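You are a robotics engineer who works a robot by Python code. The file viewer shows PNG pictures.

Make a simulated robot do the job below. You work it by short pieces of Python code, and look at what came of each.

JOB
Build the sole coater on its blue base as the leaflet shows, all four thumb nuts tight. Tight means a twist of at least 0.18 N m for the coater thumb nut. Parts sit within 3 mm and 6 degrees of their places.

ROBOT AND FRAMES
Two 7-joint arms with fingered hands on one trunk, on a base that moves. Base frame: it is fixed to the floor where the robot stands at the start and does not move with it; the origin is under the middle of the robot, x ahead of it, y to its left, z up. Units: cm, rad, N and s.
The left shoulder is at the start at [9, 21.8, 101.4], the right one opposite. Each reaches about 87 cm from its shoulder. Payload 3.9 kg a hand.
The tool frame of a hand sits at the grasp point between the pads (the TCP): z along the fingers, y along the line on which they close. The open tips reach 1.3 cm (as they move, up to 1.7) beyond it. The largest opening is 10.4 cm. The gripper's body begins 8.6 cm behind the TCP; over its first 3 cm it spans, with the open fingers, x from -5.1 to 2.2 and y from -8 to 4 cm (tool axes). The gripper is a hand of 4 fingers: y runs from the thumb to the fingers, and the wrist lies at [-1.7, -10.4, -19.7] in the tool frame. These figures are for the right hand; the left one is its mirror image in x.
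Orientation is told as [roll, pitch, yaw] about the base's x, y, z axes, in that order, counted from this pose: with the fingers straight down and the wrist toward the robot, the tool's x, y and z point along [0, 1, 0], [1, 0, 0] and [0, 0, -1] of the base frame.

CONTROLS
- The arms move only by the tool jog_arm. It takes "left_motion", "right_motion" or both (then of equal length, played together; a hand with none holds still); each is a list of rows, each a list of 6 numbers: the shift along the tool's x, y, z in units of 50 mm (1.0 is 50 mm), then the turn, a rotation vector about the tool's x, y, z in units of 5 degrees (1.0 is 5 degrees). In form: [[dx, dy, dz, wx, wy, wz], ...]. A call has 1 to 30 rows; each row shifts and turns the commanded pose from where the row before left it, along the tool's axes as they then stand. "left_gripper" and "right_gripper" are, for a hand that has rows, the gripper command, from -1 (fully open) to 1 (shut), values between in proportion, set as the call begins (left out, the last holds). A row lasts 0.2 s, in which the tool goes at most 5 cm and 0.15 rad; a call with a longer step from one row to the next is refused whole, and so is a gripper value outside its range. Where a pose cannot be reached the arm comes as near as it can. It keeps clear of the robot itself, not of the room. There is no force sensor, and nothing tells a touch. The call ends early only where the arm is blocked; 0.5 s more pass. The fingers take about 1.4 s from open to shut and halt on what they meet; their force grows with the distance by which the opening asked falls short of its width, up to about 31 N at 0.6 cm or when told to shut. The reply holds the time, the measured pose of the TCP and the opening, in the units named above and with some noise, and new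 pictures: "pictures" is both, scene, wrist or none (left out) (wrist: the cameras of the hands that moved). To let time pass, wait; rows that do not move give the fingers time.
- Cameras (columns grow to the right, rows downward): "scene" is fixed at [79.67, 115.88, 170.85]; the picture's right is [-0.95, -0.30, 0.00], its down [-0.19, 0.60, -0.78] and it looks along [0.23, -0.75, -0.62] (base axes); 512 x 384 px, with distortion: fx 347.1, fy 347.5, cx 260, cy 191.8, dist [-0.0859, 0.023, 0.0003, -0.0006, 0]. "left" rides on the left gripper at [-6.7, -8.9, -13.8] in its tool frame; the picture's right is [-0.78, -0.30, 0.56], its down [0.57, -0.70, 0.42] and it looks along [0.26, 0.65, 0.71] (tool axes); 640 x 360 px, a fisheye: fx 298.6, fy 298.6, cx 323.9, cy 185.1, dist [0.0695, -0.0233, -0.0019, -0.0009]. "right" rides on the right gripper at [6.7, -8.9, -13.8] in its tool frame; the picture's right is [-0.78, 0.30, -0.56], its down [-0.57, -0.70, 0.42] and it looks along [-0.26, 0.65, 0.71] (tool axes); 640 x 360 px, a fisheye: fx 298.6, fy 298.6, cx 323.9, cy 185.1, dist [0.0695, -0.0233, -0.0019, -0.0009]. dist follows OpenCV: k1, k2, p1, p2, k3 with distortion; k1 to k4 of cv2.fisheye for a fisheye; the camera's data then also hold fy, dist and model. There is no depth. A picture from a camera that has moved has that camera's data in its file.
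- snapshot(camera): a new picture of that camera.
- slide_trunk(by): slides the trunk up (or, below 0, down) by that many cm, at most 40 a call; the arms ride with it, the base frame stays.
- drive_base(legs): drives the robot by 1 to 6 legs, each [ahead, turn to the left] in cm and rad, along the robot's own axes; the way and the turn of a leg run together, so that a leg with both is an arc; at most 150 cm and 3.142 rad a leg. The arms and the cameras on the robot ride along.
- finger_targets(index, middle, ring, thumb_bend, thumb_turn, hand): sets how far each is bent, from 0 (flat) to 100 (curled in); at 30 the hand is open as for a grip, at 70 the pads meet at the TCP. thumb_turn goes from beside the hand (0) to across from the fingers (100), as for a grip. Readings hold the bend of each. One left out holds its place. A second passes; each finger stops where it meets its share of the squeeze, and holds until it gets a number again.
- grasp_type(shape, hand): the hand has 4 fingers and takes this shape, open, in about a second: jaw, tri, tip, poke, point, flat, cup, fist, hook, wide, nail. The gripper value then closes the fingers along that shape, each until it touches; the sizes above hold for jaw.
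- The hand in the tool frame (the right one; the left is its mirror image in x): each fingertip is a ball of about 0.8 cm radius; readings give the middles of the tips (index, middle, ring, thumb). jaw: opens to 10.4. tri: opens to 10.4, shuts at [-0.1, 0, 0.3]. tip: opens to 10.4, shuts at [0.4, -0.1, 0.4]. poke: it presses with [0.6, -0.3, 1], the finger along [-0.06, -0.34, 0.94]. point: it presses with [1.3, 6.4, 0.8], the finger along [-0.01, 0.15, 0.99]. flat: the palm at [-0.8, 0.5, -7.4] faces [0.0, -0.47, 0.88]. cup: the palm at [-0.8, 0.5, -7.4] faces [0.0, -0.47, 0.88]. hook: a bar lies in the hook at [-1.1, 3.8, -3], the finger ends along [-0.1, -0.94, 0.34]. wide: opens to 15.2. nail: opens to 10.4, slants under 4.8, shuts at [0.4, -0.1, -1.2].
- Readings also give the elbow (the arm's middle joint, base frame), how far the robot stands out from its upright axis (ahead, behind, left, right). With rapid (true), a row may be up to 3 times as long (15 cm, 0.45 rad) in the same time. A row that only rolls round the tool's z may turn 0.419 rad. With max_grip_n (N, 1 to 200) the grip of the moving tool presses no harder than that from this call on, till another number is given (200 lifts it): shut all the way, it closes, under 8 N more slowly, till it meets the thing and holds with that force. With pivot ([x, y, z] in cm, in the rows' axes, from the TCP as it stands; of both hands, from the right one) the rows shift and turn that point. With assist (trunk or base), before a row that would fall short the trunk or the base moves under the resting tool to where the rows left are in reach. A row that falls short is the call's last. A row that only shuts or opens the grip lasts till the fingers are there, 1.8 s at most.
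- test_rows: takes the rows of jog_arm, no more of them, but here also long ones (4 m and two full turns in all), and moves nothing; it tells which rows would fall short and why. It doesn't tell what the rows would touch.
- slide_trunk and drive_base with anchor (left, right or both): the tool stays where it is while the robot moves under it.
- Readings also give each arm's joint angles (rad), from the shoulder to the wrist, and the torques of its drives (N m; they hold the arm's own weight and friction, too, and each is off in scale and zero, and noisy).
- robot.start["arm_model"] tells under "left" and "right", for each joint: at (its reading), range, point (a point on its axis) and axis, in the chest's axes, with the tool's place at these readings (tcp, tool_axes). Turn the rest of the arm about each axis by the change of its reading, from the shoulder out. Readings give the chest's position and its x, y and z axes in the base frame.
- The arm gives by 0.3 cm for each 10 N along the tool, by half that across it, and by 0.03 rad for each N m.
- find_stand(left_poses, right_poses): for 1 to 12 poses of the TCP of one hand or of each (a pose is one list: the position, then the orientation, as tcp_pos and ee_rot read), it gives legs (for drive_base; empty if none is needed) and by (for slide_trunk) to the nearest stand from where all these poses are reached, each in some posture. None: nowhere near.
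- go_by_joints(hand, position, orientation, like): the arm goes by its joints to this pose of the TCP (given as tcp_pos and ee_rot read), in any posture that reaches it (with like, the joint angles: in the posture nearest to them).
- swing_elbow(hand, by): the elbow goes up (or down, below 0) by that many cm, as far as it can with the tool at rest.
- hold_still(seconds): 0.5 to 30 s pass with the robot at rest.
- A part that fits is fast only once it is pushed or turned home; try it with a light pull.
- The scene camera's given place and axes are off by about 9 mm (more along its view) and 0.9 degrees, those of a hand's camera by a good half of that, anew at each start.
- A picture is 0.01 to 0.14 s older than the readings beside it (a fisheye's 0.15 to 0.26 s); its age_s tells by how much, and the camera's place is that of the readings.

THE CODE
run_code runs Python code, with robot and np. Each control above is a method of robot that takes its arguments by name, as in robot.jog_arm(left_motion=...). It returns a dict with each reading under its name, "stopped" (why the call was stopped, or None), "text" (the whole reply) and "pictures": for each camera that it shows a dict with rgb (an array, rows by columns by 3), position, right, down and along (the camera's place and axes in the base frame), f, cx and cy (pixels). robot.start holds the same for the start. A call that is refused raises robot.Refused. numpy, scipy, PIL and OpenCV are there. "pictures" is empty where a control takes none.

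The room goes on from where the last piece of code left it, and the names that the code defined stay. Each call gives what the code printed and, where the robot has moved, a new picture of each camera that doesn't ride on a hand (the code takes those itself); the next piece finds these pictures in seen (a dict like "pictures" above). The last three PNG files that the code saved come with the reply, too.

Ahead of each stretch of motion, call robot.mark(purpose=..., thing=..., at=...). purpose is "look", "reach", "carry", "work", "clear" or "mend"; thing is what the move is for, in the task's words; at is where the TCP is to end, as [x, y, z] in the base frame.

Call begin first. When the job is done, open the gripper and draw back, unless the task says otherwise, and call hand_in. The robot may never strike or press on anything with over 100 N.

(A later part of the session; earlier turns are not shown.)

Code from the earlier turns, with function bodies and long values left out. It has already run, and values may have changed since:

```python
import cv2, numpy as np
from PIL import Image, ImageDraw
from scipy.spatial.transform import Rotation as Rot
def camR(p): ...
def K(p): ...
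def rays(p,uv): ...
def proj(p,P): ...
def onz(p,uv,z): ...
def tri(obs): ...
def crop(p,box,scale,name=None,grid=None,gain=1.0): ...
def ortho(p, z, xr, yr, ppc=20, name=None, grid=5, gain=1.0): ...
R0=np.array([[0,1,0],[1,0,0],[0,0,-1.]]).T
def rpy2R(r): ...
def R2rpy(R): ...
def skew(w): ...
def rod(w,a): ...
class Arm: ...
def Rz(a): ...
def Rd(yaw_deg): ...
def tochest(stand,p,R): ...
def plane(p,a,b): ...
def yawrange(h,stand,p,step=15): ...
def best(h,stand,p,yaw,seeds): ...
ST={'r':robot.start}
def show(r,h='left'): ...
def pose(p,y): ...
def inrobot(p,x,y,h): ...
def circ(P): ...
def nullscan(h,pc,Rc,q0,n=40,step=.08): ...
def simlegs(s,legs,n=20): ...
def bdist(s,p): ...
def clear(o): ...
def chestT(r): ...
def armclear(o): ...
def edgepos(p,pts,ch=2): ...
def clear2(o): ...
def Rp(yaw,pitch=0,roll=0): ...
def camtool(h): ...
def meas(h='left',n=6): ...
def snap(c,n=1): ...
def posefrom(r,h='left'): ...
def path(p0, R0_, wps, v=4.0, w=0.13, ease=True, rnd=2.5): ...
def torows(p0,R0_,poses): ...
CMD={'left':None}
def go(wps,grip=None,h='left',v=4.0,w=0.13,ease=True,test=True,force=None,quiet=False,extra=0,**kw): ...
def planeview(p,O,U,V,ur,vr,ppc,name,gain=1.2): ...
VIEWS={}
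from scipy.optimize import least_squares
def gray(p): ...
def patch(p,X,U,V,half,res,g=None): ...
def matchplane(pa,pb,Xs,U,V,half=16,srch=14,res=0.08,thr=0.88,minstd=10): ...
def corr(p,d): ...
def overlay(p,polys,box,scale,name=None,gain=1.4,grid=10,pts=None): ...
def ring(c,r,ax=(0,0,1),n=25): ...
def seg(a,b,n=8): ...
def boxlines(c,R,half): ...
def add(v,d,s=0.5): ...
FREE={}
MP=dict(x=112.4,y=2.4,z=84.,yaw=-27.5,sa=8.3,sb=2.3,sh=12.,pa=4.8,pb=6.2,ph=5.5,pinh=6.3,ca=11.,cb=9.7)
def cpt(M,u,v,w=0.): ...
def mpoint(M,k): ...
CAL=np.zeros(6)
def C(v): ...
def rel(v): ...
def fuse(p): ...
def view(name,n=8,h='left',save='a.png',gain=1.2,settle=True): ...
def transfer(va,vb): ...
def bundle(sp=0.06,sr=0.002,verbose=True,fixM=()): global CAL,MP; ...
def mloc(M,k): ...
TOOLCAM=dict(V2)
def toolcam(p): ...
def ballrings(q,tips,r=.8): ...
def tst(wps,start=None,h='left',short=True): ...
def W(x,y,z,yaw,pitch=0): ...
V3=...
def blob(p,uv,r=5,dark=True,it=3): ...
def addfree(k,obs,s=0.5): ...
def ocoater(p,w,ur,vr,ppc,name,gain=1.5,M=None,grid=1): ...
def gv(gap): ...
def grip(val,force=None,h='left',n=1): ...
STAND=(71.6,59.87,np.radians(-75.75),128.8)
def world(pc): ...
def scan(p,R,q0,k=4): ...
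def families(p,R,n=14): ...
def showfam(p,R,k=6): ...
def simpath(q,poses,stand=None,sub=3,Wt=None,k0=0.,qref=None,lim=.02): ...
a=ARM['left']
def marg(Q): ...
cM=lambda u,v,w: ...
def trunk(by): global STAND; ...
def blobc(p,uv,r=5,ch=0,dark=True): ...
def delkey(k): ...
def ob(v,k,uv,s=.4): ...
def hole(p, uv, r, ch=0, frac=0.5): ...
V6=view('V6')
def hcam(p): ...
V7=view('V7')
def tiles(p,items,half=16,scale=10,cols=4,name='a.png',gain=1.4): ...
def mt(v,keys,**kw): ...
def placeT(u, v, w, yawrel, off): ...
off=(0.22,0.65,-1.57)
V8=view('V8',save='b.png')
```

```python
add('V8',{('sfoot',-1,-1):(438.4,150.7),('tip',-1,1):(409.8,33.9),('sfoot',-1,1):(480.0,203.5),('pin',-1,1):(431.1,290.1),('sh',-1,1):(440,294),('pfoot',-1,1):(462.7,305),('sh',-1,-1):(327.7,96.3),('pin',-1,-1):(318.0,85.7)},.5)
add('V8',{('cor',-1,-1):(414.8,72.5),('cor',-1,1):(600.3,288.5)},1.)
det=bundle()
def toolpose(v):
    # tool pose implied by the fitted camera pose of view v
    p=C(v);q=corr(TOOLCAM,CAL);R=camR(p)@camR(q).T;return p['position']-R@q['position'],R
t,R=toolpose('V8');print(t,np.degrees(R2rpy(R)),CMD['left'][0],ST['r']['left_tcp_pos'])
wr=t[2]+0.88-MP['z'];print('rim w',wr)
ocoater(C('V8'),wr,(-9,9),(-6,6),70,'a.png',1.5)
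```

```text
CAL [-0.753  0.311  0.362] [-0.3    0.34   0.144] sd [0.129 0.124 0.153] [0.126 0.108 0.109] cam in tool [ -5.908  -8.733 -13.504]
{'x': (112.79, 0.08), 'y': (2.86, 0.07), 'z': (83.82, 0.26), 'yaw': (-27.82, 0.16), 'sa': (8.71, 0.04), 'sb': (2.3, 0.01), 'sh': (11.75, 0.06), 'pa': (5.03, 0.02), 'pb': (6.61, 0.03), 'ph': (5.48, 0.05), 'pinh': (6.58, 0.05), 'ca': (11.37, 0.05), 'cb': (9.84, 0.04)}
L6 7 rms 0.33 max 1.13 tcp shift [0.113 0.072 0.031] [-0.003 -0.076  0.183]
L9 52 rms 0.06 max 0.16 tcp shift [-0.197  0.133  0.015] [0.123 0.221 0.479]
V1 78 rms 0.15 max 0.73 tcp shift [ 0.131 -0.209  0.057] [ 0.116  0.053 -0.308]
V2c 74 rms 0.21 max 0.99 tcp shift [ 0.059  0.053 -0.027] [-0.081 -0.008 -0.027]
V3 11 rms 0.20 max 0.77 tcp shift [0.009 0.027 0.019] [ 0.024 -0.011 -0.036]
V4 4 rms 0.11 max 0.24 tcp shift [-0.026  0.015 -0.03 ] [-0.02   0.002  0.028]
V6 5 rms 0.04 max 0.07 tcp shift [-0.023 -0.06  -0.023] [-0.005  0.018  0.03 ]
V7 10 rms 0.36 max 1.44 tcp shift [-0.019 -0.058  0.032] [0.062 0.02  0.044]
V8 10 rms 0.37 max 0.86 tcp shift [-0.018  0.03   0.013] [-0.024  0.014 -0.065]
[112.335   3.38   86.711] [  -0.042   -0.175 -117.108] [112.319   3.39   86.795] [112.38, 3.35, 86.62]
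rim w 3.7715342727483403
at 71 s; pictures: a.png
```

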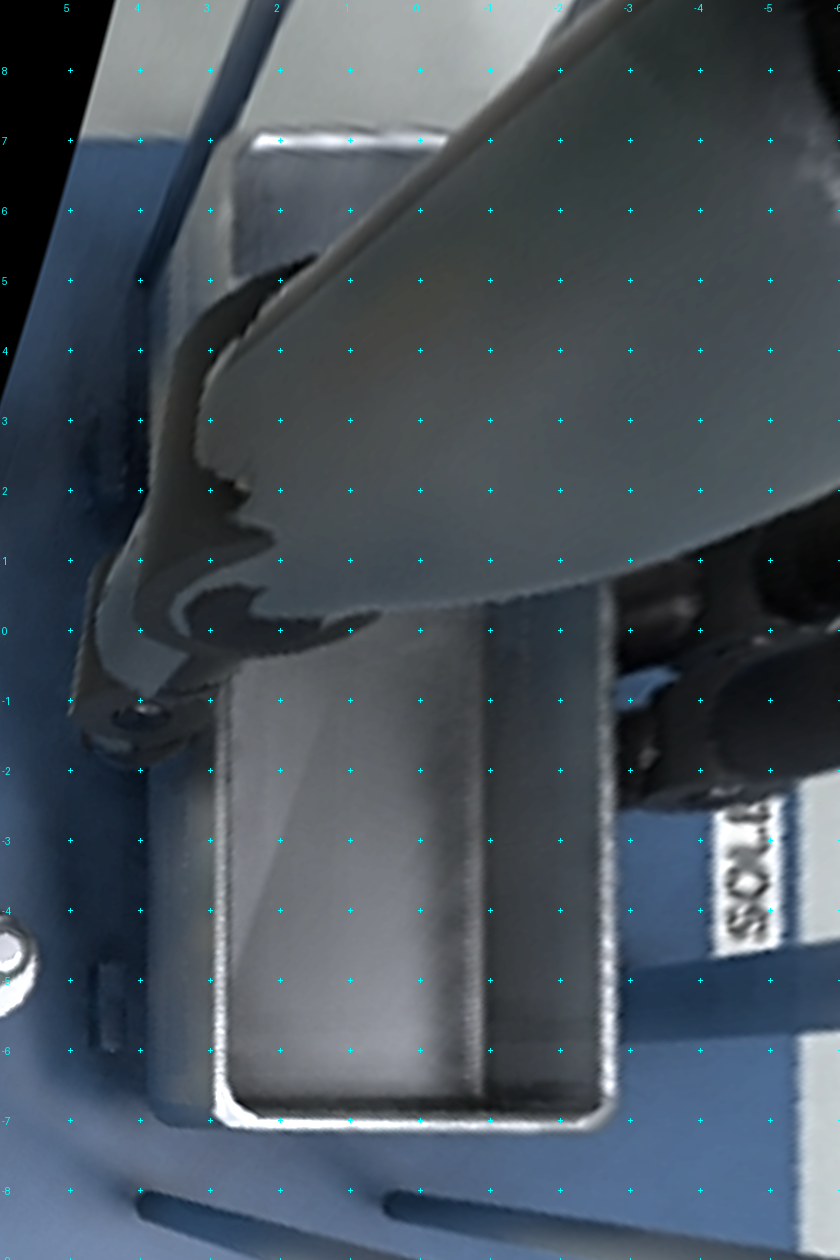

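```python
def rel_(d,dyaw=0.,h='left'):
    p,R=CMD[h];return (p+np.array(d,float),Rz(np.radians(dyaw))@R)
r=go([rel_([0,0,-1.4])],v=0.6,extra=1)
V9=view('V9',save='b.png')
def imshift(pa,pb,pts,win=21):
    P=np.float32(pts).reshape(-1,1,2);Q,st,err=cv2.calcOpticalFlowPyrLK(gray(pa).astype(np.uint8),gray(pb).astype(np.uint8),P,None,winSize=(win,win),maxLevel=2);return (Q-P)[:,0]
print(imshift(V8,V9,[(394,132),(443,201),(234,322)]))
print(V9['tool'][0])
```

```text
t 72.2 rows 5 tcp [112.3, 3.39, 85.48] [   0.    -0.2 -117.1] err [-0.02 -0.    0.08] gap 5.18 q [1.018, 0.981, -1.506, 1.309, 1.754, -0.386, -0.377] elbow [118.76, 41.36, 124.53]
[[  0.831   0.724]
 [  0.759   0.225]
 [-15.002  -1.371]]
[112.306   3.35   85.474]
at 73 s; pictures: scene, b.png
```

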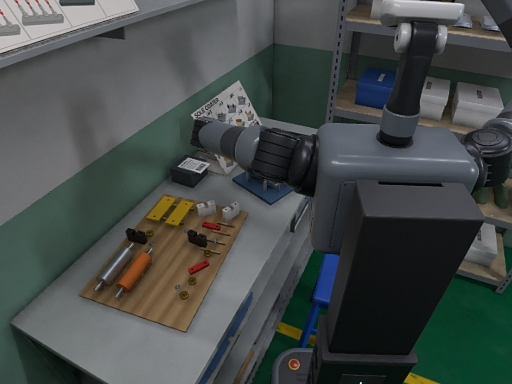

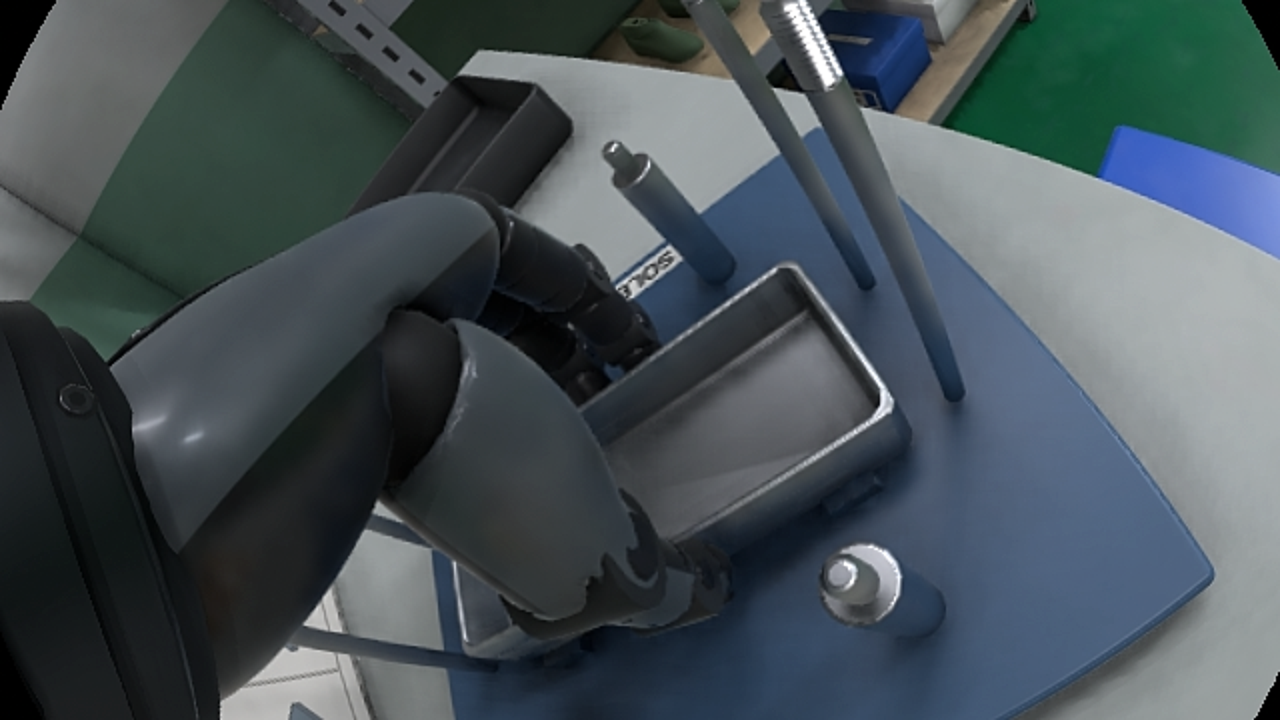

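```python
robot.mark(purpose='clear',thing='tray',at=list(np.round(CMD['left'][0]+[0,0,14],1)))
r=grip(gv(7.4))
r=go([rel_([0,0,14.5])],v=3.5)
V10=view('V10',save='b.png')
ocoater(C('V10'),2.45,(-10,10),(-8,8),50,'a.png',1.5)
```

```text
t 74.2 gap 7.58 tips [[-1.1, 4.52, 0.37], [1.14, 4.43, 0.4], [3.1, -0.69, -5.52], [0.0, -4.56, 0.27]] bend [41.0, 41.0, 96.0, 41.0, 99.0] tcp [112.35, 3.43, 85.34] None
t 75.8 rows 6 tcp [112.16, 3.46, 100.0] [   0.1   -0.2 -117.2] err [-0.16  0.07  0.1 ] gap 7.58 q [1.229, 1.257, -1.497, 1.641, 1.714, -0.55, -0.169] elbow [121.63, 44.82, 132.51]
at 76 s; pictures: scene, b.png, a.png
```

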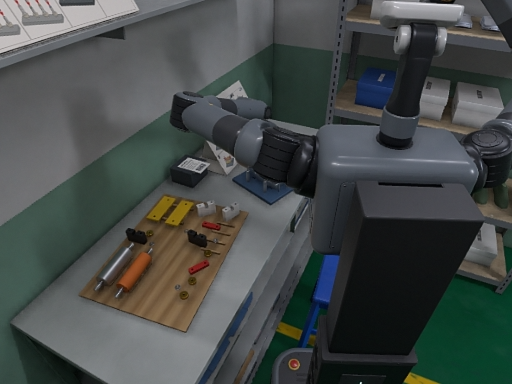

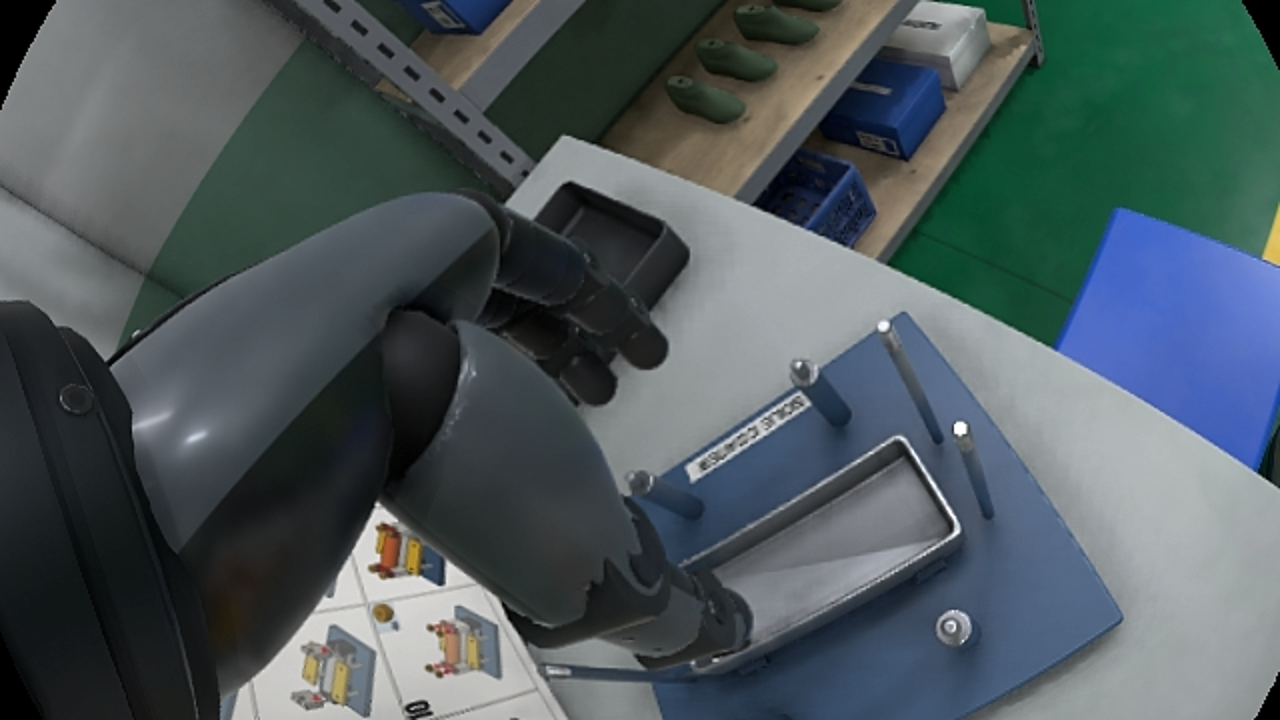

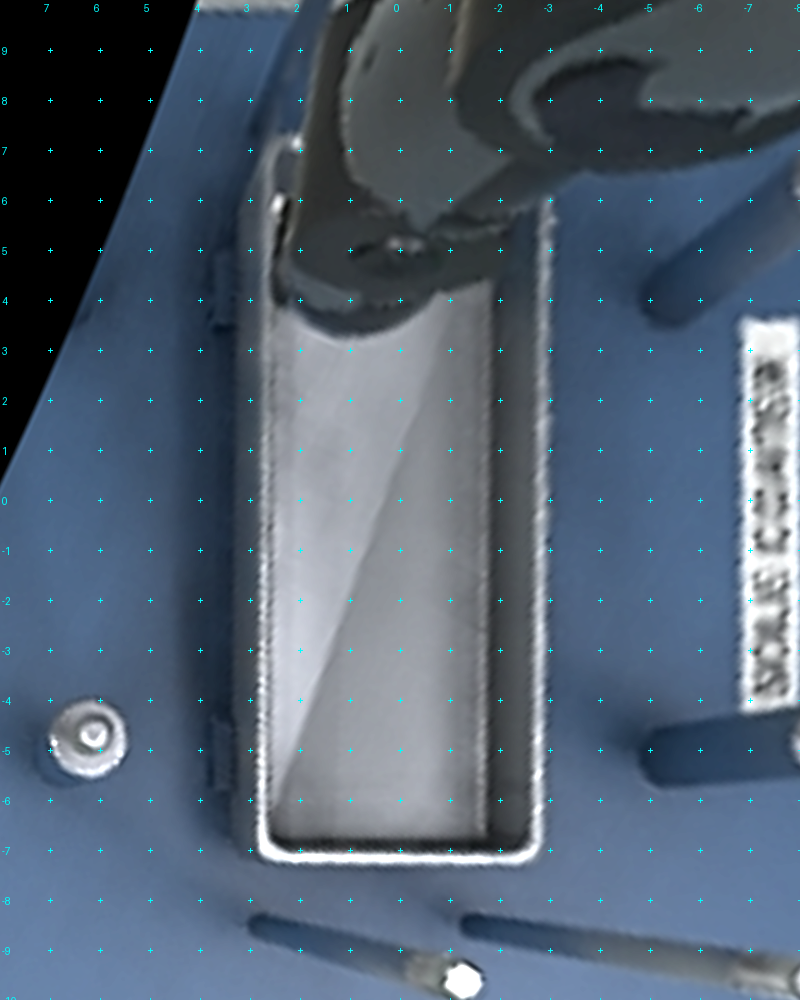

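```python
ortho(C('V6'),87.53,(141,152),(45,55),70,'a.png',1,3.0)
ortho(C('V6'),87.53,(119,131),(39,49),70,'b.png',1,3.0)
ortho(C('V6'),85.25,(134,151),(48,60),55,'c.png',1,1.5)
q_=np.array(ST['r']['left_joint angles'])
fam=nullscan('left',*tochest(STAND,*CMD['left']),q_,n=50)
for q in fam[::5]:
    o=[]
    for w_ in([W(128,22,100,-100),W(147,50,94,-90),W(147,50,86,-90)],[W(122,22,100,-100),W(126,44,94,-95),W(126,44,86,-95)],[(cM(8.7,0,19),Rp(-27)),(cM(8.7,0,4),Rp(-27))],[(cM(-8.7,0,19),Rp(-27)),(cM(-8.7,0,4),Rp(-27))],[W(130,25,99,-60),W(146,63,94,0),W(146,63,85,0)]):
        Q,E=simpath(q,path(*CMD['left'],w_),sub=1);o.append('%.2f/%d e%.1f z%.0f'%(*marg(Q),E.max(),min(world(a.fk(x)[2][3])[2] for x in Q)))
    print(world(a.fk(q)[2][3]).round(0),o)
```

```text
[ 93.  34. 114.] ['0.05/6 e0.0 z109', '0.02/6 e0.0 z102', '0.06/2 e0.0 z114', '0.02/2 e0.0 z105', '0.10/2 e0.0 z105']
[ 95.  37. 111.] ['0.09/6 e0.0 z106', '0.03/6 e0.0 z102', '0.16/2 e0.0 z111', '0.02/2 e0.0 z105', '0.20/2 e0.0 z104']
[ 99.  39. 109.] ['0.17/6 e0.0 z105', '0.12/6 e0.0 z102', '0.30/2 e0.0 z109', '0.02/2 e0.0 z105', '0.34/2 e0.0 z102']
[104.  42. 109.] ['0.29/6 e0.0 z105', '0.29/6 e0.0 z103', '0.46/2 e0.0 z108', '0.15/2 e0.0 z105', '0.44/4 e0.0 z102']
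[109.  44. 109.] ['0.47/6 e0.0 z107', '0.30/4 e0.0 z105', '0.52/6 e0.0 z109', '0.24/6 e0.0 z104', '0.42/4 e0.0 z104']
[113.  46. 112.] ['0.64/4 e0.0 z111', '0.30/4 e0.0 z110', '0.49/6 e0.0 z111', '0.16/6 e0.0 z105', '0.41/4 e0.0 z107']
[117.  47. 116.] ['0.57/1 e0.0 z116', '0.22/1 e0.0 z116', '0.49/6 e0.0 z113', '0.13/6 e0.0 z107', '0.31/1 e0.0 z112']
[120.  47. 120.] ['0.30/1 e0.0 z121', '0.25/4 e0.2 z121', '0.53/6 e0.0 z115', '0.15/6 e0.0 z111', '0.02/1 e0.0 z120']
[121.  47. 125.] ['0.03/5 e6.9 z126', '0.25/4 e0.1 z126', '0.59/6 e0.0 z117', '0.22/6 e0.0 z115', '0.10/7 e3.2 z126']
[122.  46. 129.] ['0.07/3 e7.6 z130', '0.18/3 e1.2 z130', '0.68/6 e0.0 z120', '0.32/6 e0.0 z119', '0.08/7 e2.2 z130']
[121.  45. 133.] ['0.10/5 e7.5 z133', '0.19/3 e28.1 z133', '0.79/6 e0.0 z123', '0.44/6 e0.0 z123', '0.16/3 e3.8 z133']
[121.  43. 136.] ['0.10/3 e7.5 z136', '0.07/3 e1.9 z137', '0.50/3 e0.0 z127', '0.47/3 e0.0 z128', '0.05/3 e3.6 z137']
[119.  41. 139.] ['0.11/5 e7.0 z139', '0.03/3 e1.9 z136', '0.15/3 e0.0 z128', '0.04/3 e41.6 z136', '0.05/3 e3.6 z139']
[118.  40. 141.] ['0.02/3 e7.8 z137', '0.02/3 e1.9 z136', '0.16/3 e0.0 z128', '0.04/7 e11.7 z136', '0.03/7 e17.0 z139']
[116.  39. 142.] ['0.03/3 e7.8 z137', '0.03/3 e1.9 z136', '0.11/5 e3.4 z127', '0.04/3 e47.9 z137', '0.02/3 e8.0 z139']
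at 76 s; pictures: a.png, b.png, c.png
```

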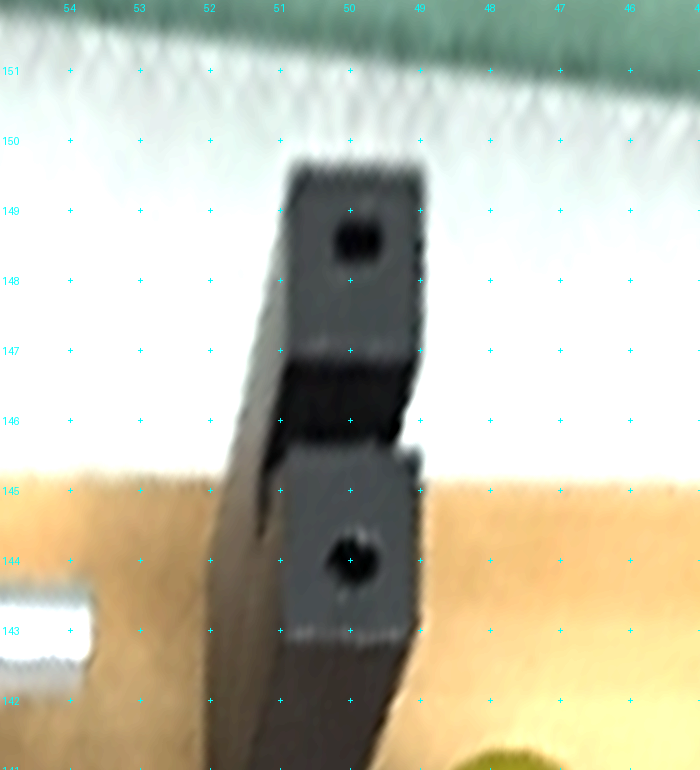

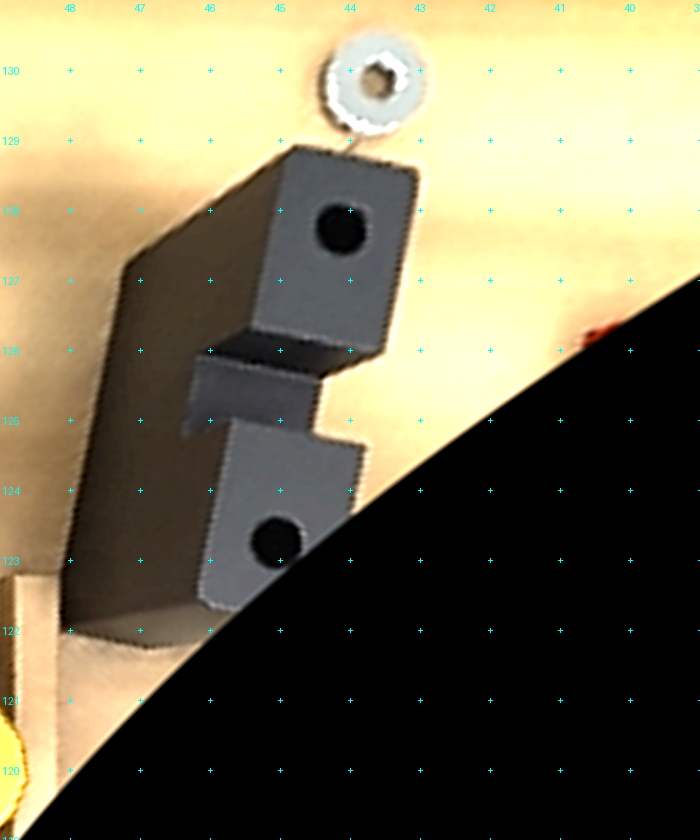

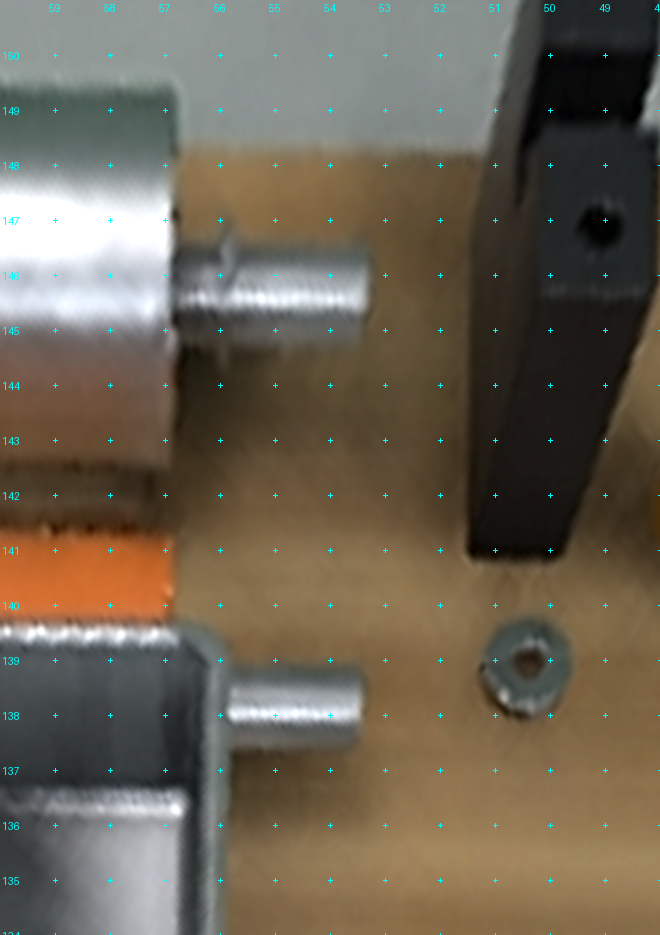

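```python
robot.mark(purpose='reach',thing='first black bearing block',at=[147.3,49.9,86.1])
r=robot.swing_elbow(hand='left',by=-20);ST['r']=r;print(r['left_elbow'],r['left_joint angles'],r['left_tcp_pos'])
r=go([W(128,24,100,-103),W(146.5,48.5,94,-90),W(147.25,49.93,91,-90)],grip=gv(3.2))
V11=view('V11',save='b.png',gain=1.5)
ortho(C('V11'),87.53,(140,153),(44,56),60,'a.png',1,3.0)
```

```text
[115.04, 46.55, 113.07] [0.508, 0.698, -0.288, 1.576, 1.035, -1.239, -0.339] [112.17, 3.54, 99.83]
t 82.2 rows 17 tcp [147.37, 50.18, 90.95] [ -0.1  -0.1 -90.2] err [ 0.12  0.25 -0.05] gap 3.13 q [-0.379, 0.88, 0.71, 1.258, 1.482, -1.281, -1.122] elbow [115.76, 71.25, 115.21]
at 83 s; pictures: scene, b.png, a.png
```

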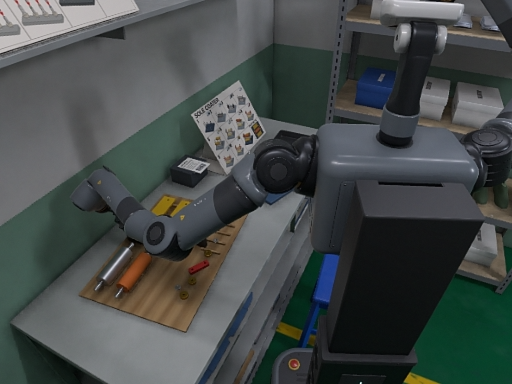

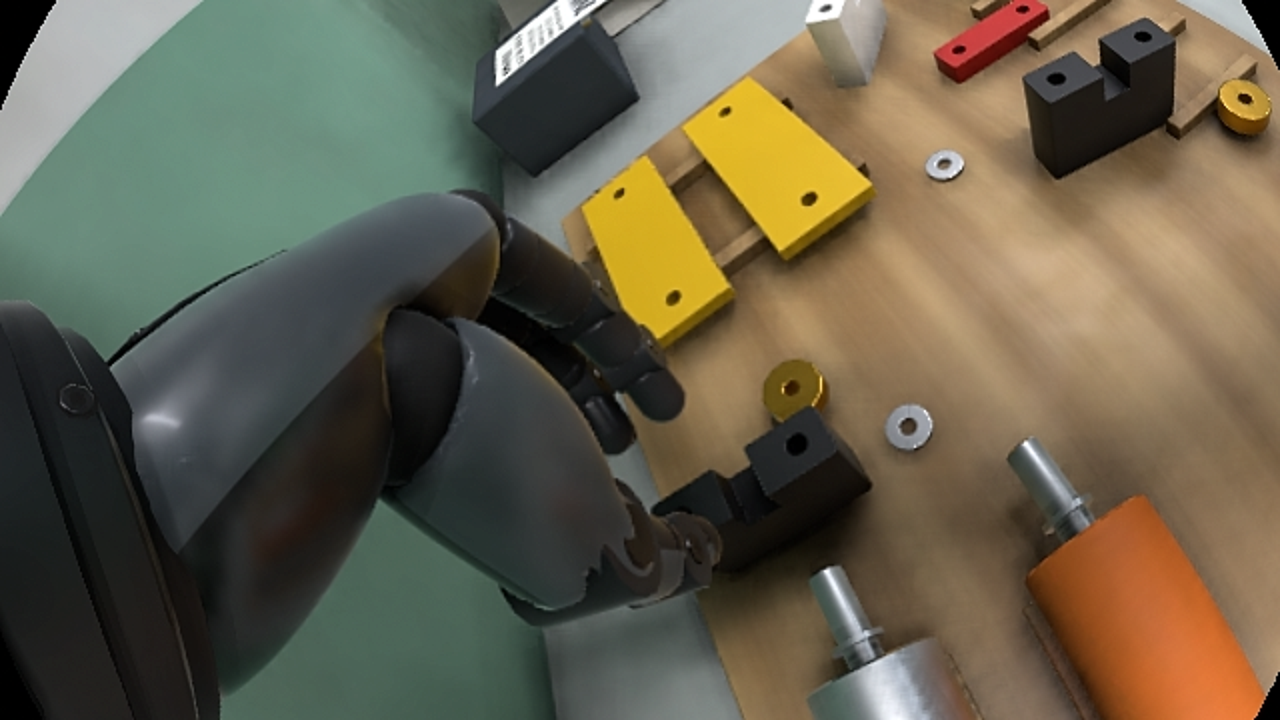

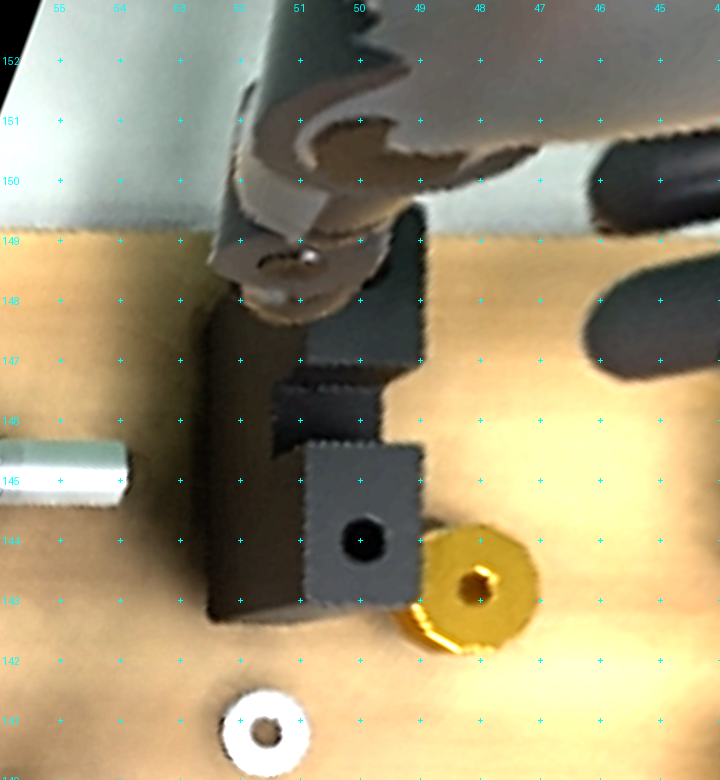

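```python
def autoholes(v,items,s=.3):
    p=C(v)
    for k,rad in items:
        uv0=proj(p,FREE[k]);r_=rad*298.6/np.linalg.norm(FREE[k]-p['position'])
        uv=hole(VIEWS[v],uv0,max(r_,4));d=uv-uv0
        print(k,d.round(2),end='; ')
        if np.abs(d).max()<4: ob(v,k,uv,s)
    print()
autoholes('V11',[('pl1a',.6),('pl2a',.6),('bk2a',.6),('bk1b',.6)])
ob('V11','wshA',(454.2,213.3),.5)
addfree('bk2b',{'V11':hole(V11,(571.3,18.2),6),'V6':hole(V6,(634,167),7)},.4)
addfree('pl2b',{'V11':hole(V11,(362.5,55.3),5),'V3':hole(V3,(606.8,17.8),5)},.3)
addfree('pl1b',{'V11':hole(V11,(309.3,96.3),5),'V2c':hole(VIEWS['V2c'],(238,354.5),4)},.4)
det=bundle()
print({k:FREE[k].round(2) for k in FREE if not k.startswith('lf')})
t,R=toolpose('V11');ERR=t-CMD['left'][0];print('err',ERR,np.degrees(R2rpy(R)))
```

```text
pl1a [ 0.38 -1.09]; pl2a [ 0.36 -1.29]; bk2a [-0.81 -0.32]; bk1b [ 0.74 -0.74]; 
bk2b [123.158  44.898  87.455] [0.02, 0.02]
pl2b [137.932  28.76   84.884] [0.04, 0.04]
pl1b [145.842  28.378  84.818] [0.01, 0.01]
CAL [-0.744  0.342  0.37 ] [-0.336  0.345  0.112] sd [0.122 0.114 0.15 ] [0.103 0.089 0.087] cam in tool [ -5.896  -8.752 -13.48 ]
{'x': (112.81, 0.06), 'y': (2.88, 0.06), 'z': (83.78, 0.25), 'yaw': (-27.77, 0.11), 'sa': (8.71, 0.04), 'sb': (2.3, 0.01), 'sh': (11.75, 0.06), 'pa': (5.03, 0.02), 'pb': (6.61, 0.03), 'ph': (5.49, 0.05), 'pinh': (6.58, 0.05), 'ca': (11.38, 0.05), 'cb': (9.85, 0.04)}
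L6 7 rms 0.31 max 1.07 tcp shift [0.103 0.073 0.028] [ 0.012 -0.057  0.169]
L9 52 rms 0.06 max 0.16 tcp shift [-0.166  0.146  0.027] [0.118 0.174 0.513]
V1 78 rms 0.16 max 0.74 tcp shift [ 0.161 -0.207  0.069] [ 0.109  0.011 -0.294]
V11 8 rms 0.16 max 0.38 tcp shift [ 0.015 -0.005 -0.028] [-0.052  0.002  0.007]
V2c 75 rms 0.21 max 0.99 tcp shift [ 0.066  0.051 -0.022] [-0.08  -0.027 -0.026]
V3 12 rms 0.20 max 0.74 tcp shift [0.012 0.027 0.031] [ 0.023  0.028 -0.047]
V4 4 rms 0.07 max 0.20 tcp shift [-0.036  0.011 -0.033] [-0.01  -0.009  0.035]
V6 6 rms 0.13 max 0.31 tcp shift [-0.029 -0.061 -0.012] [0.031 0.036 0.023]
V7 10 rms 0.36 max 1.44 tcp shift [-0.026 -0.055  0.032] [0.066 0.013 0.039]
V8 10 rms 0.37 max 0.84 tcp shift [-0.025  0.037  0.013] [-0.023  0.002 -0.064]
{'pl1a': array([146.  ,  38.48,  84.77]), 'nutA': array([143.51,  46.21,  84.49]), 'wshA': array([140.66,  49.77,  83.16]), 'bk1a': array([148.46,  49.94,  87.53]), 'bk1b': array([144.01,  49.97,  87.49]), 'trFR': array([132.17,  56.44,  85.46]), 'trNL': array([126.92,  70.92,  85.22]), 'bk2a': array([127.74,  44.04,  87.4 ]), 'capAa': array([121.87,  56.24,  84.08]), 'capAb': array([119.08,  52.58,  84.07]), 'pl2a': array([138.1 ,  38.64,  84.74]), 'bk2b': array([123.15,  44.84,  87.35]), 'pl2b': array([137.98,  28.66,  84.76]), 'pl1b': array([145.89,  28.44,  84.75])}
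err [ 0.084  0.153 -0.044] [ -0.022   0.041 -90.034]
at 83 s; pictures: none, as the robot has not moved
```

```python
r=go([(np.array([147.25,49.95,86.05])-ERR*[1,1,0],Rp(-90))],v=2)
r=grip(1,22)
V12=view('V12',settle=False,save='b.png',gain=1.6)
robot.mark(purpose='carry',thing='first black bearing block',at=list(np.round(cM(8.7,1,4.6),1)))
r=go([rel_([0,0,7])],v=2.5)
V13=view('V13',save=None)
crop(V13,(260,130,440,330),6,'a.png',10,3.0)
print(V12['tool'][0],r['left_fingertips'])
```

```text
t 83.9 rows 4 tcp [147.03, 49.7, 85.81] [  0.    0.  -90.2] err [-0.14 -0.1  -0.24] gap 3.13 q [-0.3, 0.846, 0.644, 1.129, 1.456, -1.223, -1.22] elbow [115.73, 69.33, 113.67]
t 85.4 gap 1.37 tips [[-0.83, 1.45, 0.46], [1.1, 1.46, 0.35], [2.99, -0.69, -5.95], [0.06, -1.75, 0.24]] bend [65.0, 65.0, 98.0, 63.0, 100.0] tcp [147.06, 49.7, 85.8] None
t 86.6 rows 4 tcp [147.19, 49.96, 93.05] [  0.1   0.1 -90. ] err [0.02 0.16 0.  ] gap 1.3 q [-0.412, 0.881, 0.745, 1.332, 1.478, -1.307, -1.07] elbow [115.62, 72.23, 115.14]
[147.082  49.719  85.873] [[-0.85, 1.26, 0.42], [1.08, 1.38, 0.41], [2.99, -0.37, -6.5], [0.06, -1.75, 0.24]]
at 87 s; pictures: scene, b.png, a.png
```

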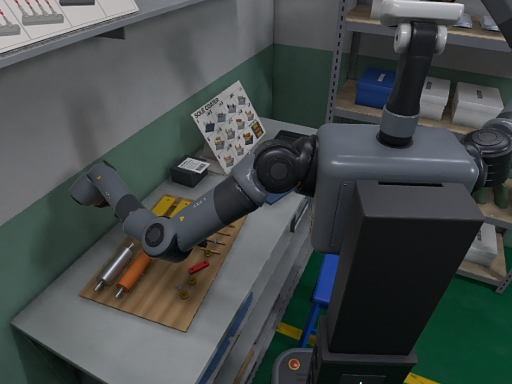

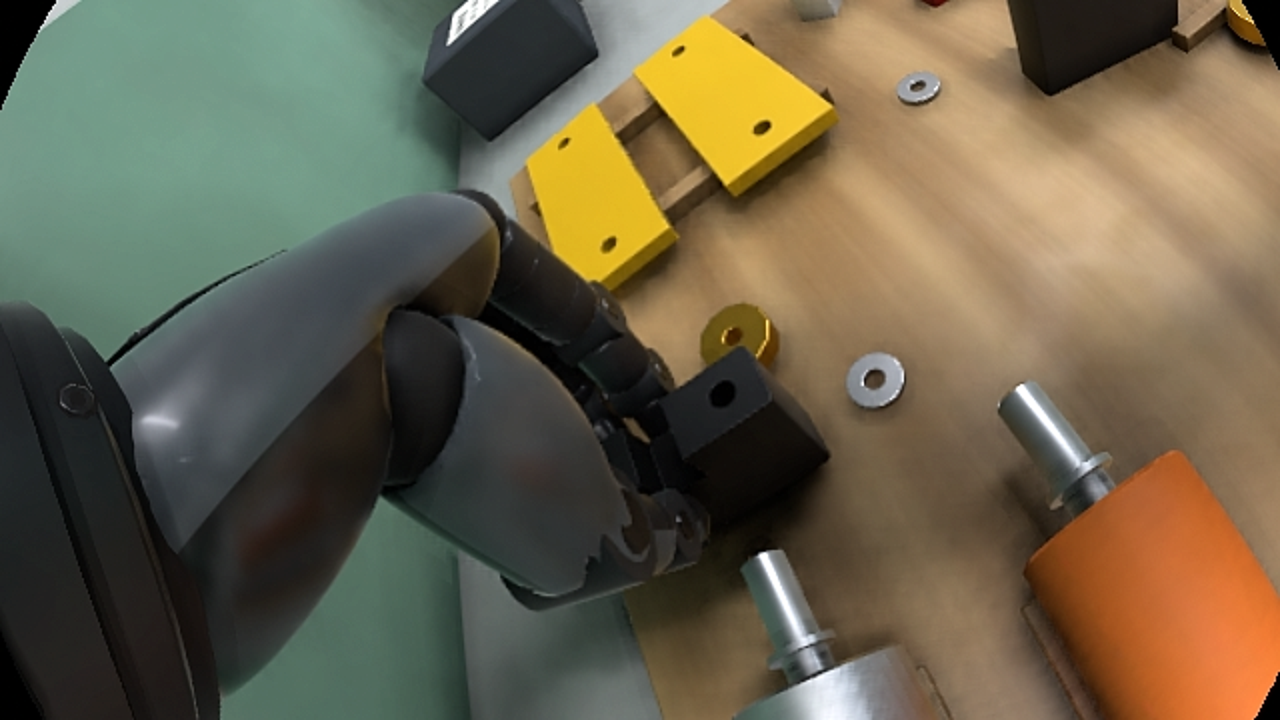

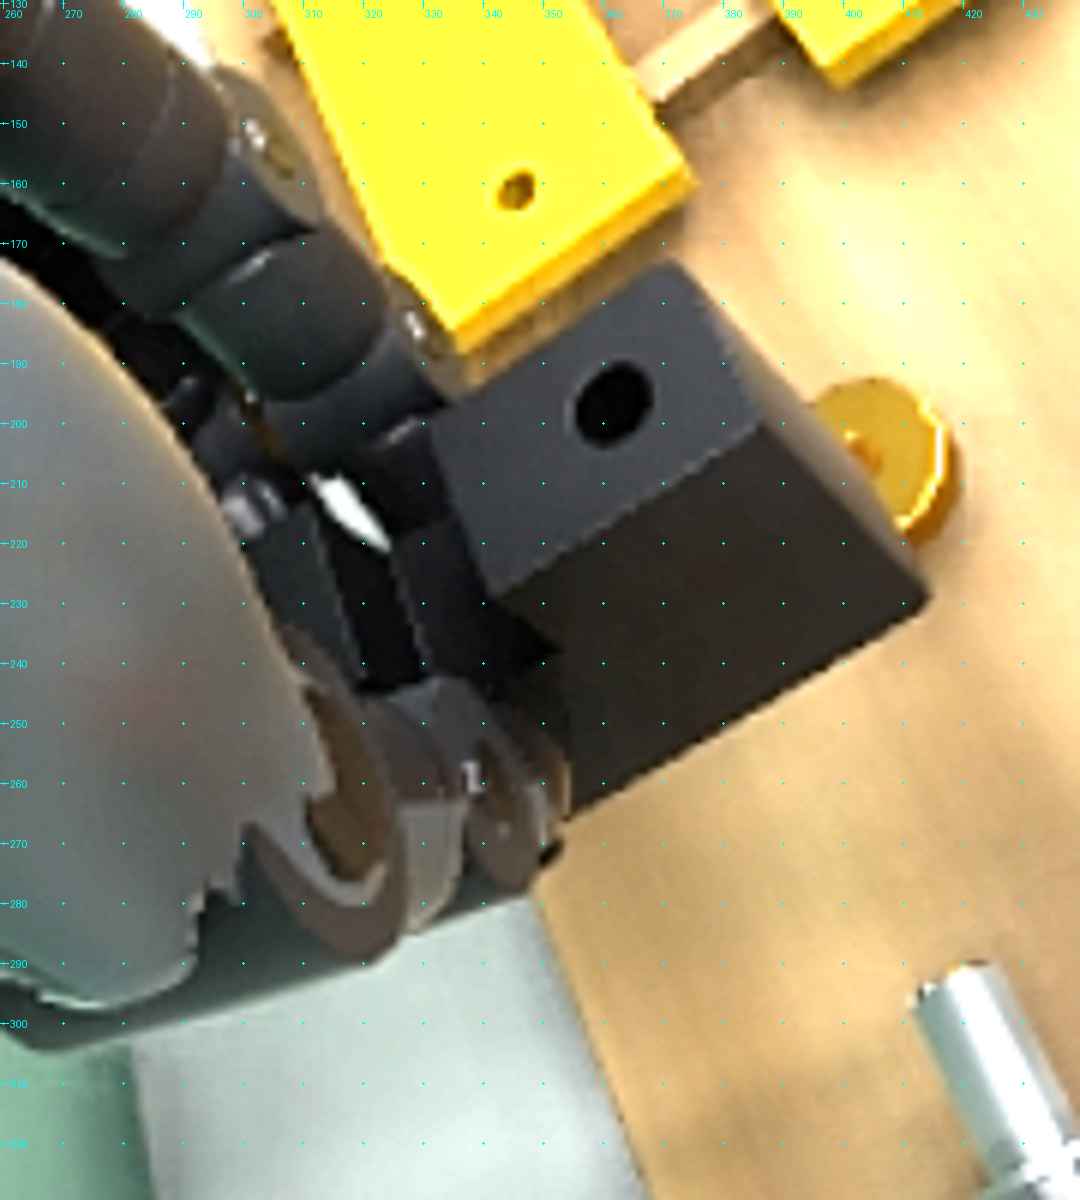

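```python
ef=r'''
def E_seg(a,b,n=8,trim=.08):
    a=np.array(a,float);b=np.array(b,float);t=np.linspace(trim,1-trim,n)[:,None];d=(b-a)/np.linalg.norm(b-a)
    return a+t*(b-a),np.tile(d,(n,1))
def E_circ(c,r,n=16,a0=0,a1=2*np.pi,ax=((1,0,0),(0,1,0))):
    t=np.linspace(a0,a1,n,endpoint=(a1-a0<6.2))[:,None];A=np.array(ax[0],float);B=np.array(ax[1],float)
    return np.array(c,float)+r*(np.cos(t)*A+np.sin(t)*B),-np.sin(t)*A+np.cos(t)*B
def E_cat(L): return np.concatenate([x[0] for x in L]),np.concatenate([x[1] for x in L])
def logim(p):
    if '_lg' not in p or p['_lg'][0] is not p['rgb']: p['_lg']=(p['rgb'],np.sqrt(p['rgb'].astype(np.float32)+4)*8)
    return p['_lg'][1]
def findedges(p,P,D,rng=3.,ming=2.0):
    uv=proj(p,P);tg=proj(p,P+D*.01)-uv;tg/=np.linalg.norm(tg,axis=1)[:,None];n=np.c_[-tg[:,1],tg[:,0]]
    s=np.arange(-rng-1.5,rng+1.51,.25);img=logim(p);prof=0
    for o in(-1,0,1):
        xy=(uv[:,None]+s[None,:,None]*n[:,None]+o*.8*tg[:,None]).astype(np.float32)
        prof=prof+cv2.remap(img,xy[...,0],xy[...,1],cv2.INTER_CUBIC)/3
    g=np.linalg.norm(prof[:,4:]-prof[:,:-4],axis=2);sc=s[2:-2];gw=g*np.exp(-.5*(sc/(rng*1.0))**2)
    gw[:,:3]=0;gw[:,-3:]=0
    ismax=np.zeros_like(g,bool);ismax[:,1:-1]=(g[:,1:-1]>=g[:,:-2])&(g[:,1:-1]>=g[:,2:]);gw=gw*ismax
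    i=gw.argmax(1);k=np.arange(len(P));i=np.clip(i,3,len(sc)-4)
    w=np.stack([np.clip(g[k,i+j]-.5*g[k,i],0,None) for j in range(-3,4)],1);off=sc[i]+(w*np.arange(-3,4)*.25).sum(1)/(w.sum(1)+1e-9)
    H_,W_=p['rgb'].shape[:2]
    ok=(gw[k,i]>0)&(g[k,i]>ming)&(uv[:,0]>2)&(uv[:,0]<W_-3)&(uv[:,1]>2)&(uv[:,1]<H_-3)
    return uv+off[:,None]*n,n,ok
def efit(cams,fn,x0,sd,rngs=(5,3,2,1.5),ming=2.0,prior=None):
    # fn(x,i) -> points, tangents (in the frame of cams[i])
    x=np.array(x0,float);sd=np.array(sd,float);xp=np.array(x0 if prior is None else prior,float)
    for rg in rngs:
        ob_=[findedges(p,*fn(x,i),rg,ming) for i,p in enumerate(cams)]
        def f(y):
            out=[]
            for i,p in enumerate(cams):
                q,n,ok=ob_[i];e=((proj(p,fn(y,i)[0])-q)*n).sum(1)[ok]/.5
                c=max(rg/2.5,.8);out.append(np.sign(e)*c*np.sqrt(np.log1p((e/c)**2)))
            return np.concatenate(out+[(y-xp)/sd])
        s=least_squares(f,x,x_scale=np.minimum(sd,1),max_nfev=30);x=s.x
    e=np.concatenate([((proj(p,fn(x,i)[0])-ob_[i][0])*ob_[i][1]).sum(1)[ob_[i][2]] for i,p in enumerate(cams)])
    cov=np.linalg.inv(s.jac.T@s.jac)
    return x,np.sqrt(np.diag(cov)),'n %d/%d med %.2f' %(len(e),sum(len(o[2]) for o in ob_),np.median(np.abs(e)))
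def xf(x,PD):
    R=Rot.from_euler('xyz',x[3:6],degrees=True).as_matrix();return PD[0]@R.T+x[:3],PD[1]@R.T
def showfit(p,P,name,gain=2.,pad=14,scale=None,extra=None):
    uv=proj(p,P);lo=np.maximum(uv.min(0)-pad,0).astype(int);hi=np.minimum(uv.max(0)+pad,[640,360]).astype(int)
    scale=scale or min(10,1000/max(hi-lo));im=crop(p,(lo[0],lo[1],hi[0],hi[1]),scale,None,10,gain);d=ImageDraw.Draw(im)
    for u,v in (uv-lo+.5)*scale: d.ellipse([u-1.5,v-1.5,u+1.5,v+1.5],fill=(255,0,255))
    if extra is not None:
        for u,v in (proj(p,extra)-lo+.5)*scale: d.ellipse([u-1.5,v-1.5,u+1.5,v+1.5],fill=(0,255,0))
    if name: im.save(name)
    return im
def sheet(ims,name):
    Wd=Image.new('RGB',(sum(i.width for i in ims),max(i.height for i in ims)));x=0
    for i in ims: Wd.paste(i,(x,0));x+=i.width
    Wd.save(name)
'''
open('ef.py','w').write(ef);exec(ef)
def blockedges(d,parts):
    T_,L_,H_,S_,hy,hr=d  # half thickness, half length, height, half slot, hole y, hole r
    E=[]
    for s_ in(-1,1):
        if ('top',s_) in parts:
            E+=[E_seg((-T_,s_*L_,0),(T_,s_*L_,0),6),E_seg((-T_,s_*S_,0),(T_,s_*S_,0),6),E_seg((T_,s_*S_,0),(T_,s_*L_,0),8),E_seg((-T_,s_*S_,0),(-T_,s_*L_,0),8),E_circ((0,s_*hy,0),hr,14)]
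    for sx in(-1,1):
        for sy in(-1,1):
            if ('v',sx,sy) in parts: E.append(E_seg((sx*T_,sy*L_,0),(sx*T_,sy*L_,-H_),10))
            if ('b',sx,sy) in parts: E.append(E_seg((sx*T_,sy*L_,-H_),(sx*T_,0,-H_),10))
    for sy in(-1,1):
        if ('be',sy) in parts: E.append(E_seg((-T_,sy*L_,-H_),(T_,sy*L_,-H_),6))
    if 'slot2' in parts: E.append(E_seg((-T_*.4,S_,0),(T_,S_,0),5))
    return E_cat(E)
# block 2 (at rest) in V11 and V6; block 1 in V11
pv=[[('top',1),('top',-1),('v',-1,1),('v',-1,-1),('v',1,1),('b',-1,1),('b',-1,-1),('be',1)],[('top',1),('v',-1,1),('v',-1,-1),('b',-1,1),('b',-1,-1)],[('top',-1),('v',-1,-1),('b',-1,-1),('be',-1),'slot2']]
def fn(x,i):
    pose=[x[0],x[1],x[2],0,0,x[3]] if i<2 else [x[10],x[11],x[2],0,0,x[12]]
    return xf(np.array(pose),blockedges(x[4:10],pv[i]))
x0=[125.45,44.45,87.45,-100.5,1,3.4,4.5,.65,2.3,.36,146.25,49.95,-90]
cams=[C('V11'),C('V6'),C('V11')]
x,sd,info=efit(cams,fn,x0,[1,1,1,5,.3,.3,.5,.2,.2,.1,1,1,5]);print(x,sd,info)
sheet([showfit(cams[i],fn(x,i)[0],None,2.5,scale=4.5) for i in range(3)],'a.png')
```

```text
[ 125.484   44.495   87.412 -101.072    0.983    3.355    4.416    0.648    2.293    0.35   146.316   49.888  -91.126] [0.007 0.01  0.01  0.138 0.006 0.007 0.02  0.009 0.01  0.006 0.008 0.018 0.419] n 295/295 med 0.19
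at 87 s; pictures: a.png
```

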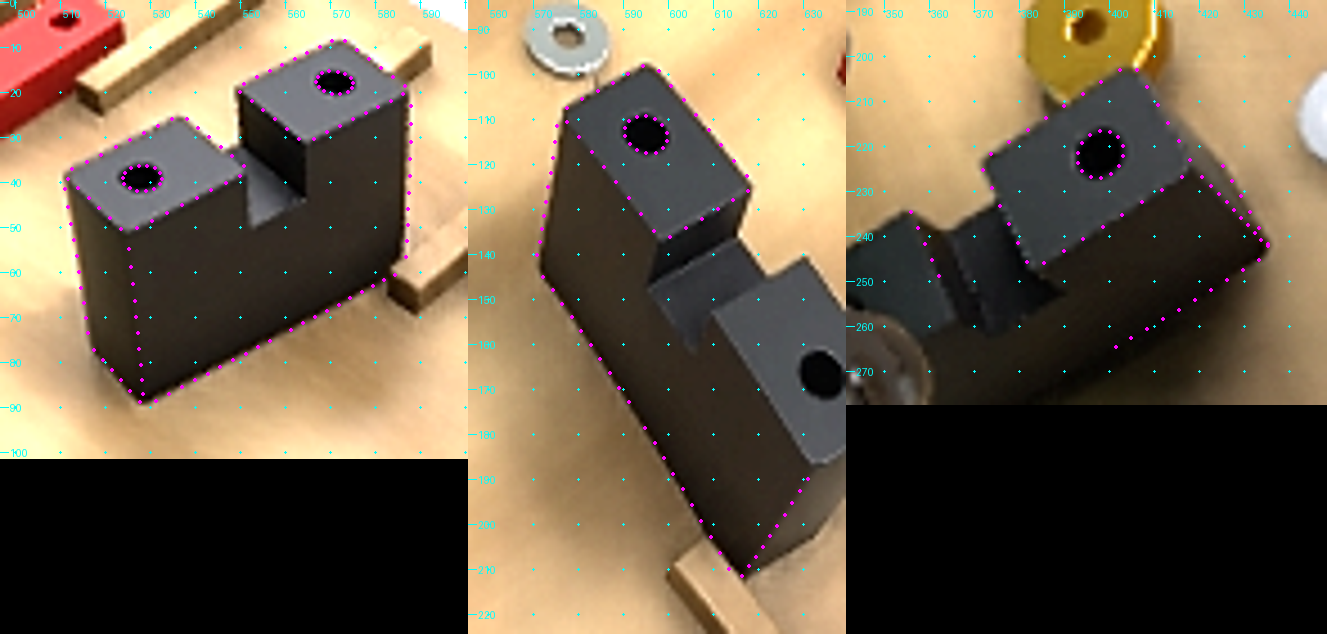

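```python
BLK=x[4:10].copy()
HP=[('top',-1),('v',-1,-1),('v',1,-1),('b',-1,-1),'slot2']
def fitheld(p,x0,model,sd=(.4,.4,.12,3,3,4),name='a.png',gain=3,prior=None,rngs=(5,3,2,1.5)):
    q=hcam(p);x,s,info=efit([q],lambda x,i:xf(x,model),x0,sd,prior=prior,rngs=rngs);print('held',x,s,info)
    if name: showfit(q,xf(x,model)[0],name,gain)
    return x
mdl=blockedges(BLK,[('top',-1),('v',-1,-1),('b',-1,-1),'slot2'])
xa=fitheld(V12,[-.21,-.78,1.54,0,0,0],mdl,name=None)
xb=fitheld(V13,xa,mdl,name='b.png')
def heldT(x,pt,target,yawrel):
    # TCP pose that puts the held part upright at yaw MP.yaw+yawrel with its point pt at the world point target
    Ro=Rot.from_euler('xyz',x[3:6],degrees=True).as_matrix();RH=Rz(np.radians(MP['yaw']+yawrel))@Ro.T
    return (np.array(target)-RH@(x[:3]+Ro@np.array(pt,float)),RH@R0)
tg=heldT(xb,(0,0,-BLK[2]),cM(MP['sa'],0,MP['sh']+1.5),0);print(tg[0],np.degrees(R2rpy(tg[1])))
w_=[W(138,30,101,-65),(tg[0]+[2,4,1],Rp(-33)),tg]
Q,E=simpath(ST['r']['left_joint angles'],path(*CMD['left'],w_));print(marg(Q),E.max(),world(a.fk(Q[-1])[2][3]))
r=go(w_)
V14=view('V14',save='a.png',gain=1.6)
```

```text
held [-0.123 -0.792  1.516 -0.084  0.568 -1.355] [0.025 0.013 0.038 0.332 0.215 0.458] n 66/67 med 0.13
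held [-0.135 -0.813  1.512  0.67   0.798 -1.544] [0.026 0.012 0.038 0.33  0.203 0.442] n 67/67 med 0.12
[121.004  -0.531  99.932] [ -0.691  -0.78  -26.216]
(np.float64(0.5167390625124637), np.int64(6)) 2.7338244814769953e-08 [109.046  39.909 112.78 ]
t 90.8 rows 16 tcp [120.86, -0.43, 99.92] [ -0.7  -0.8 -26.3] err [-0.14  0.1  -0.01] gap 1.29 q [0.677, 0.456, -0.37, 1.239, 0.035, -1.489, 1.206] elbow [109.3, 40.1, 112.86]
at 91 s; pictures: scene, b.png, a.png
```

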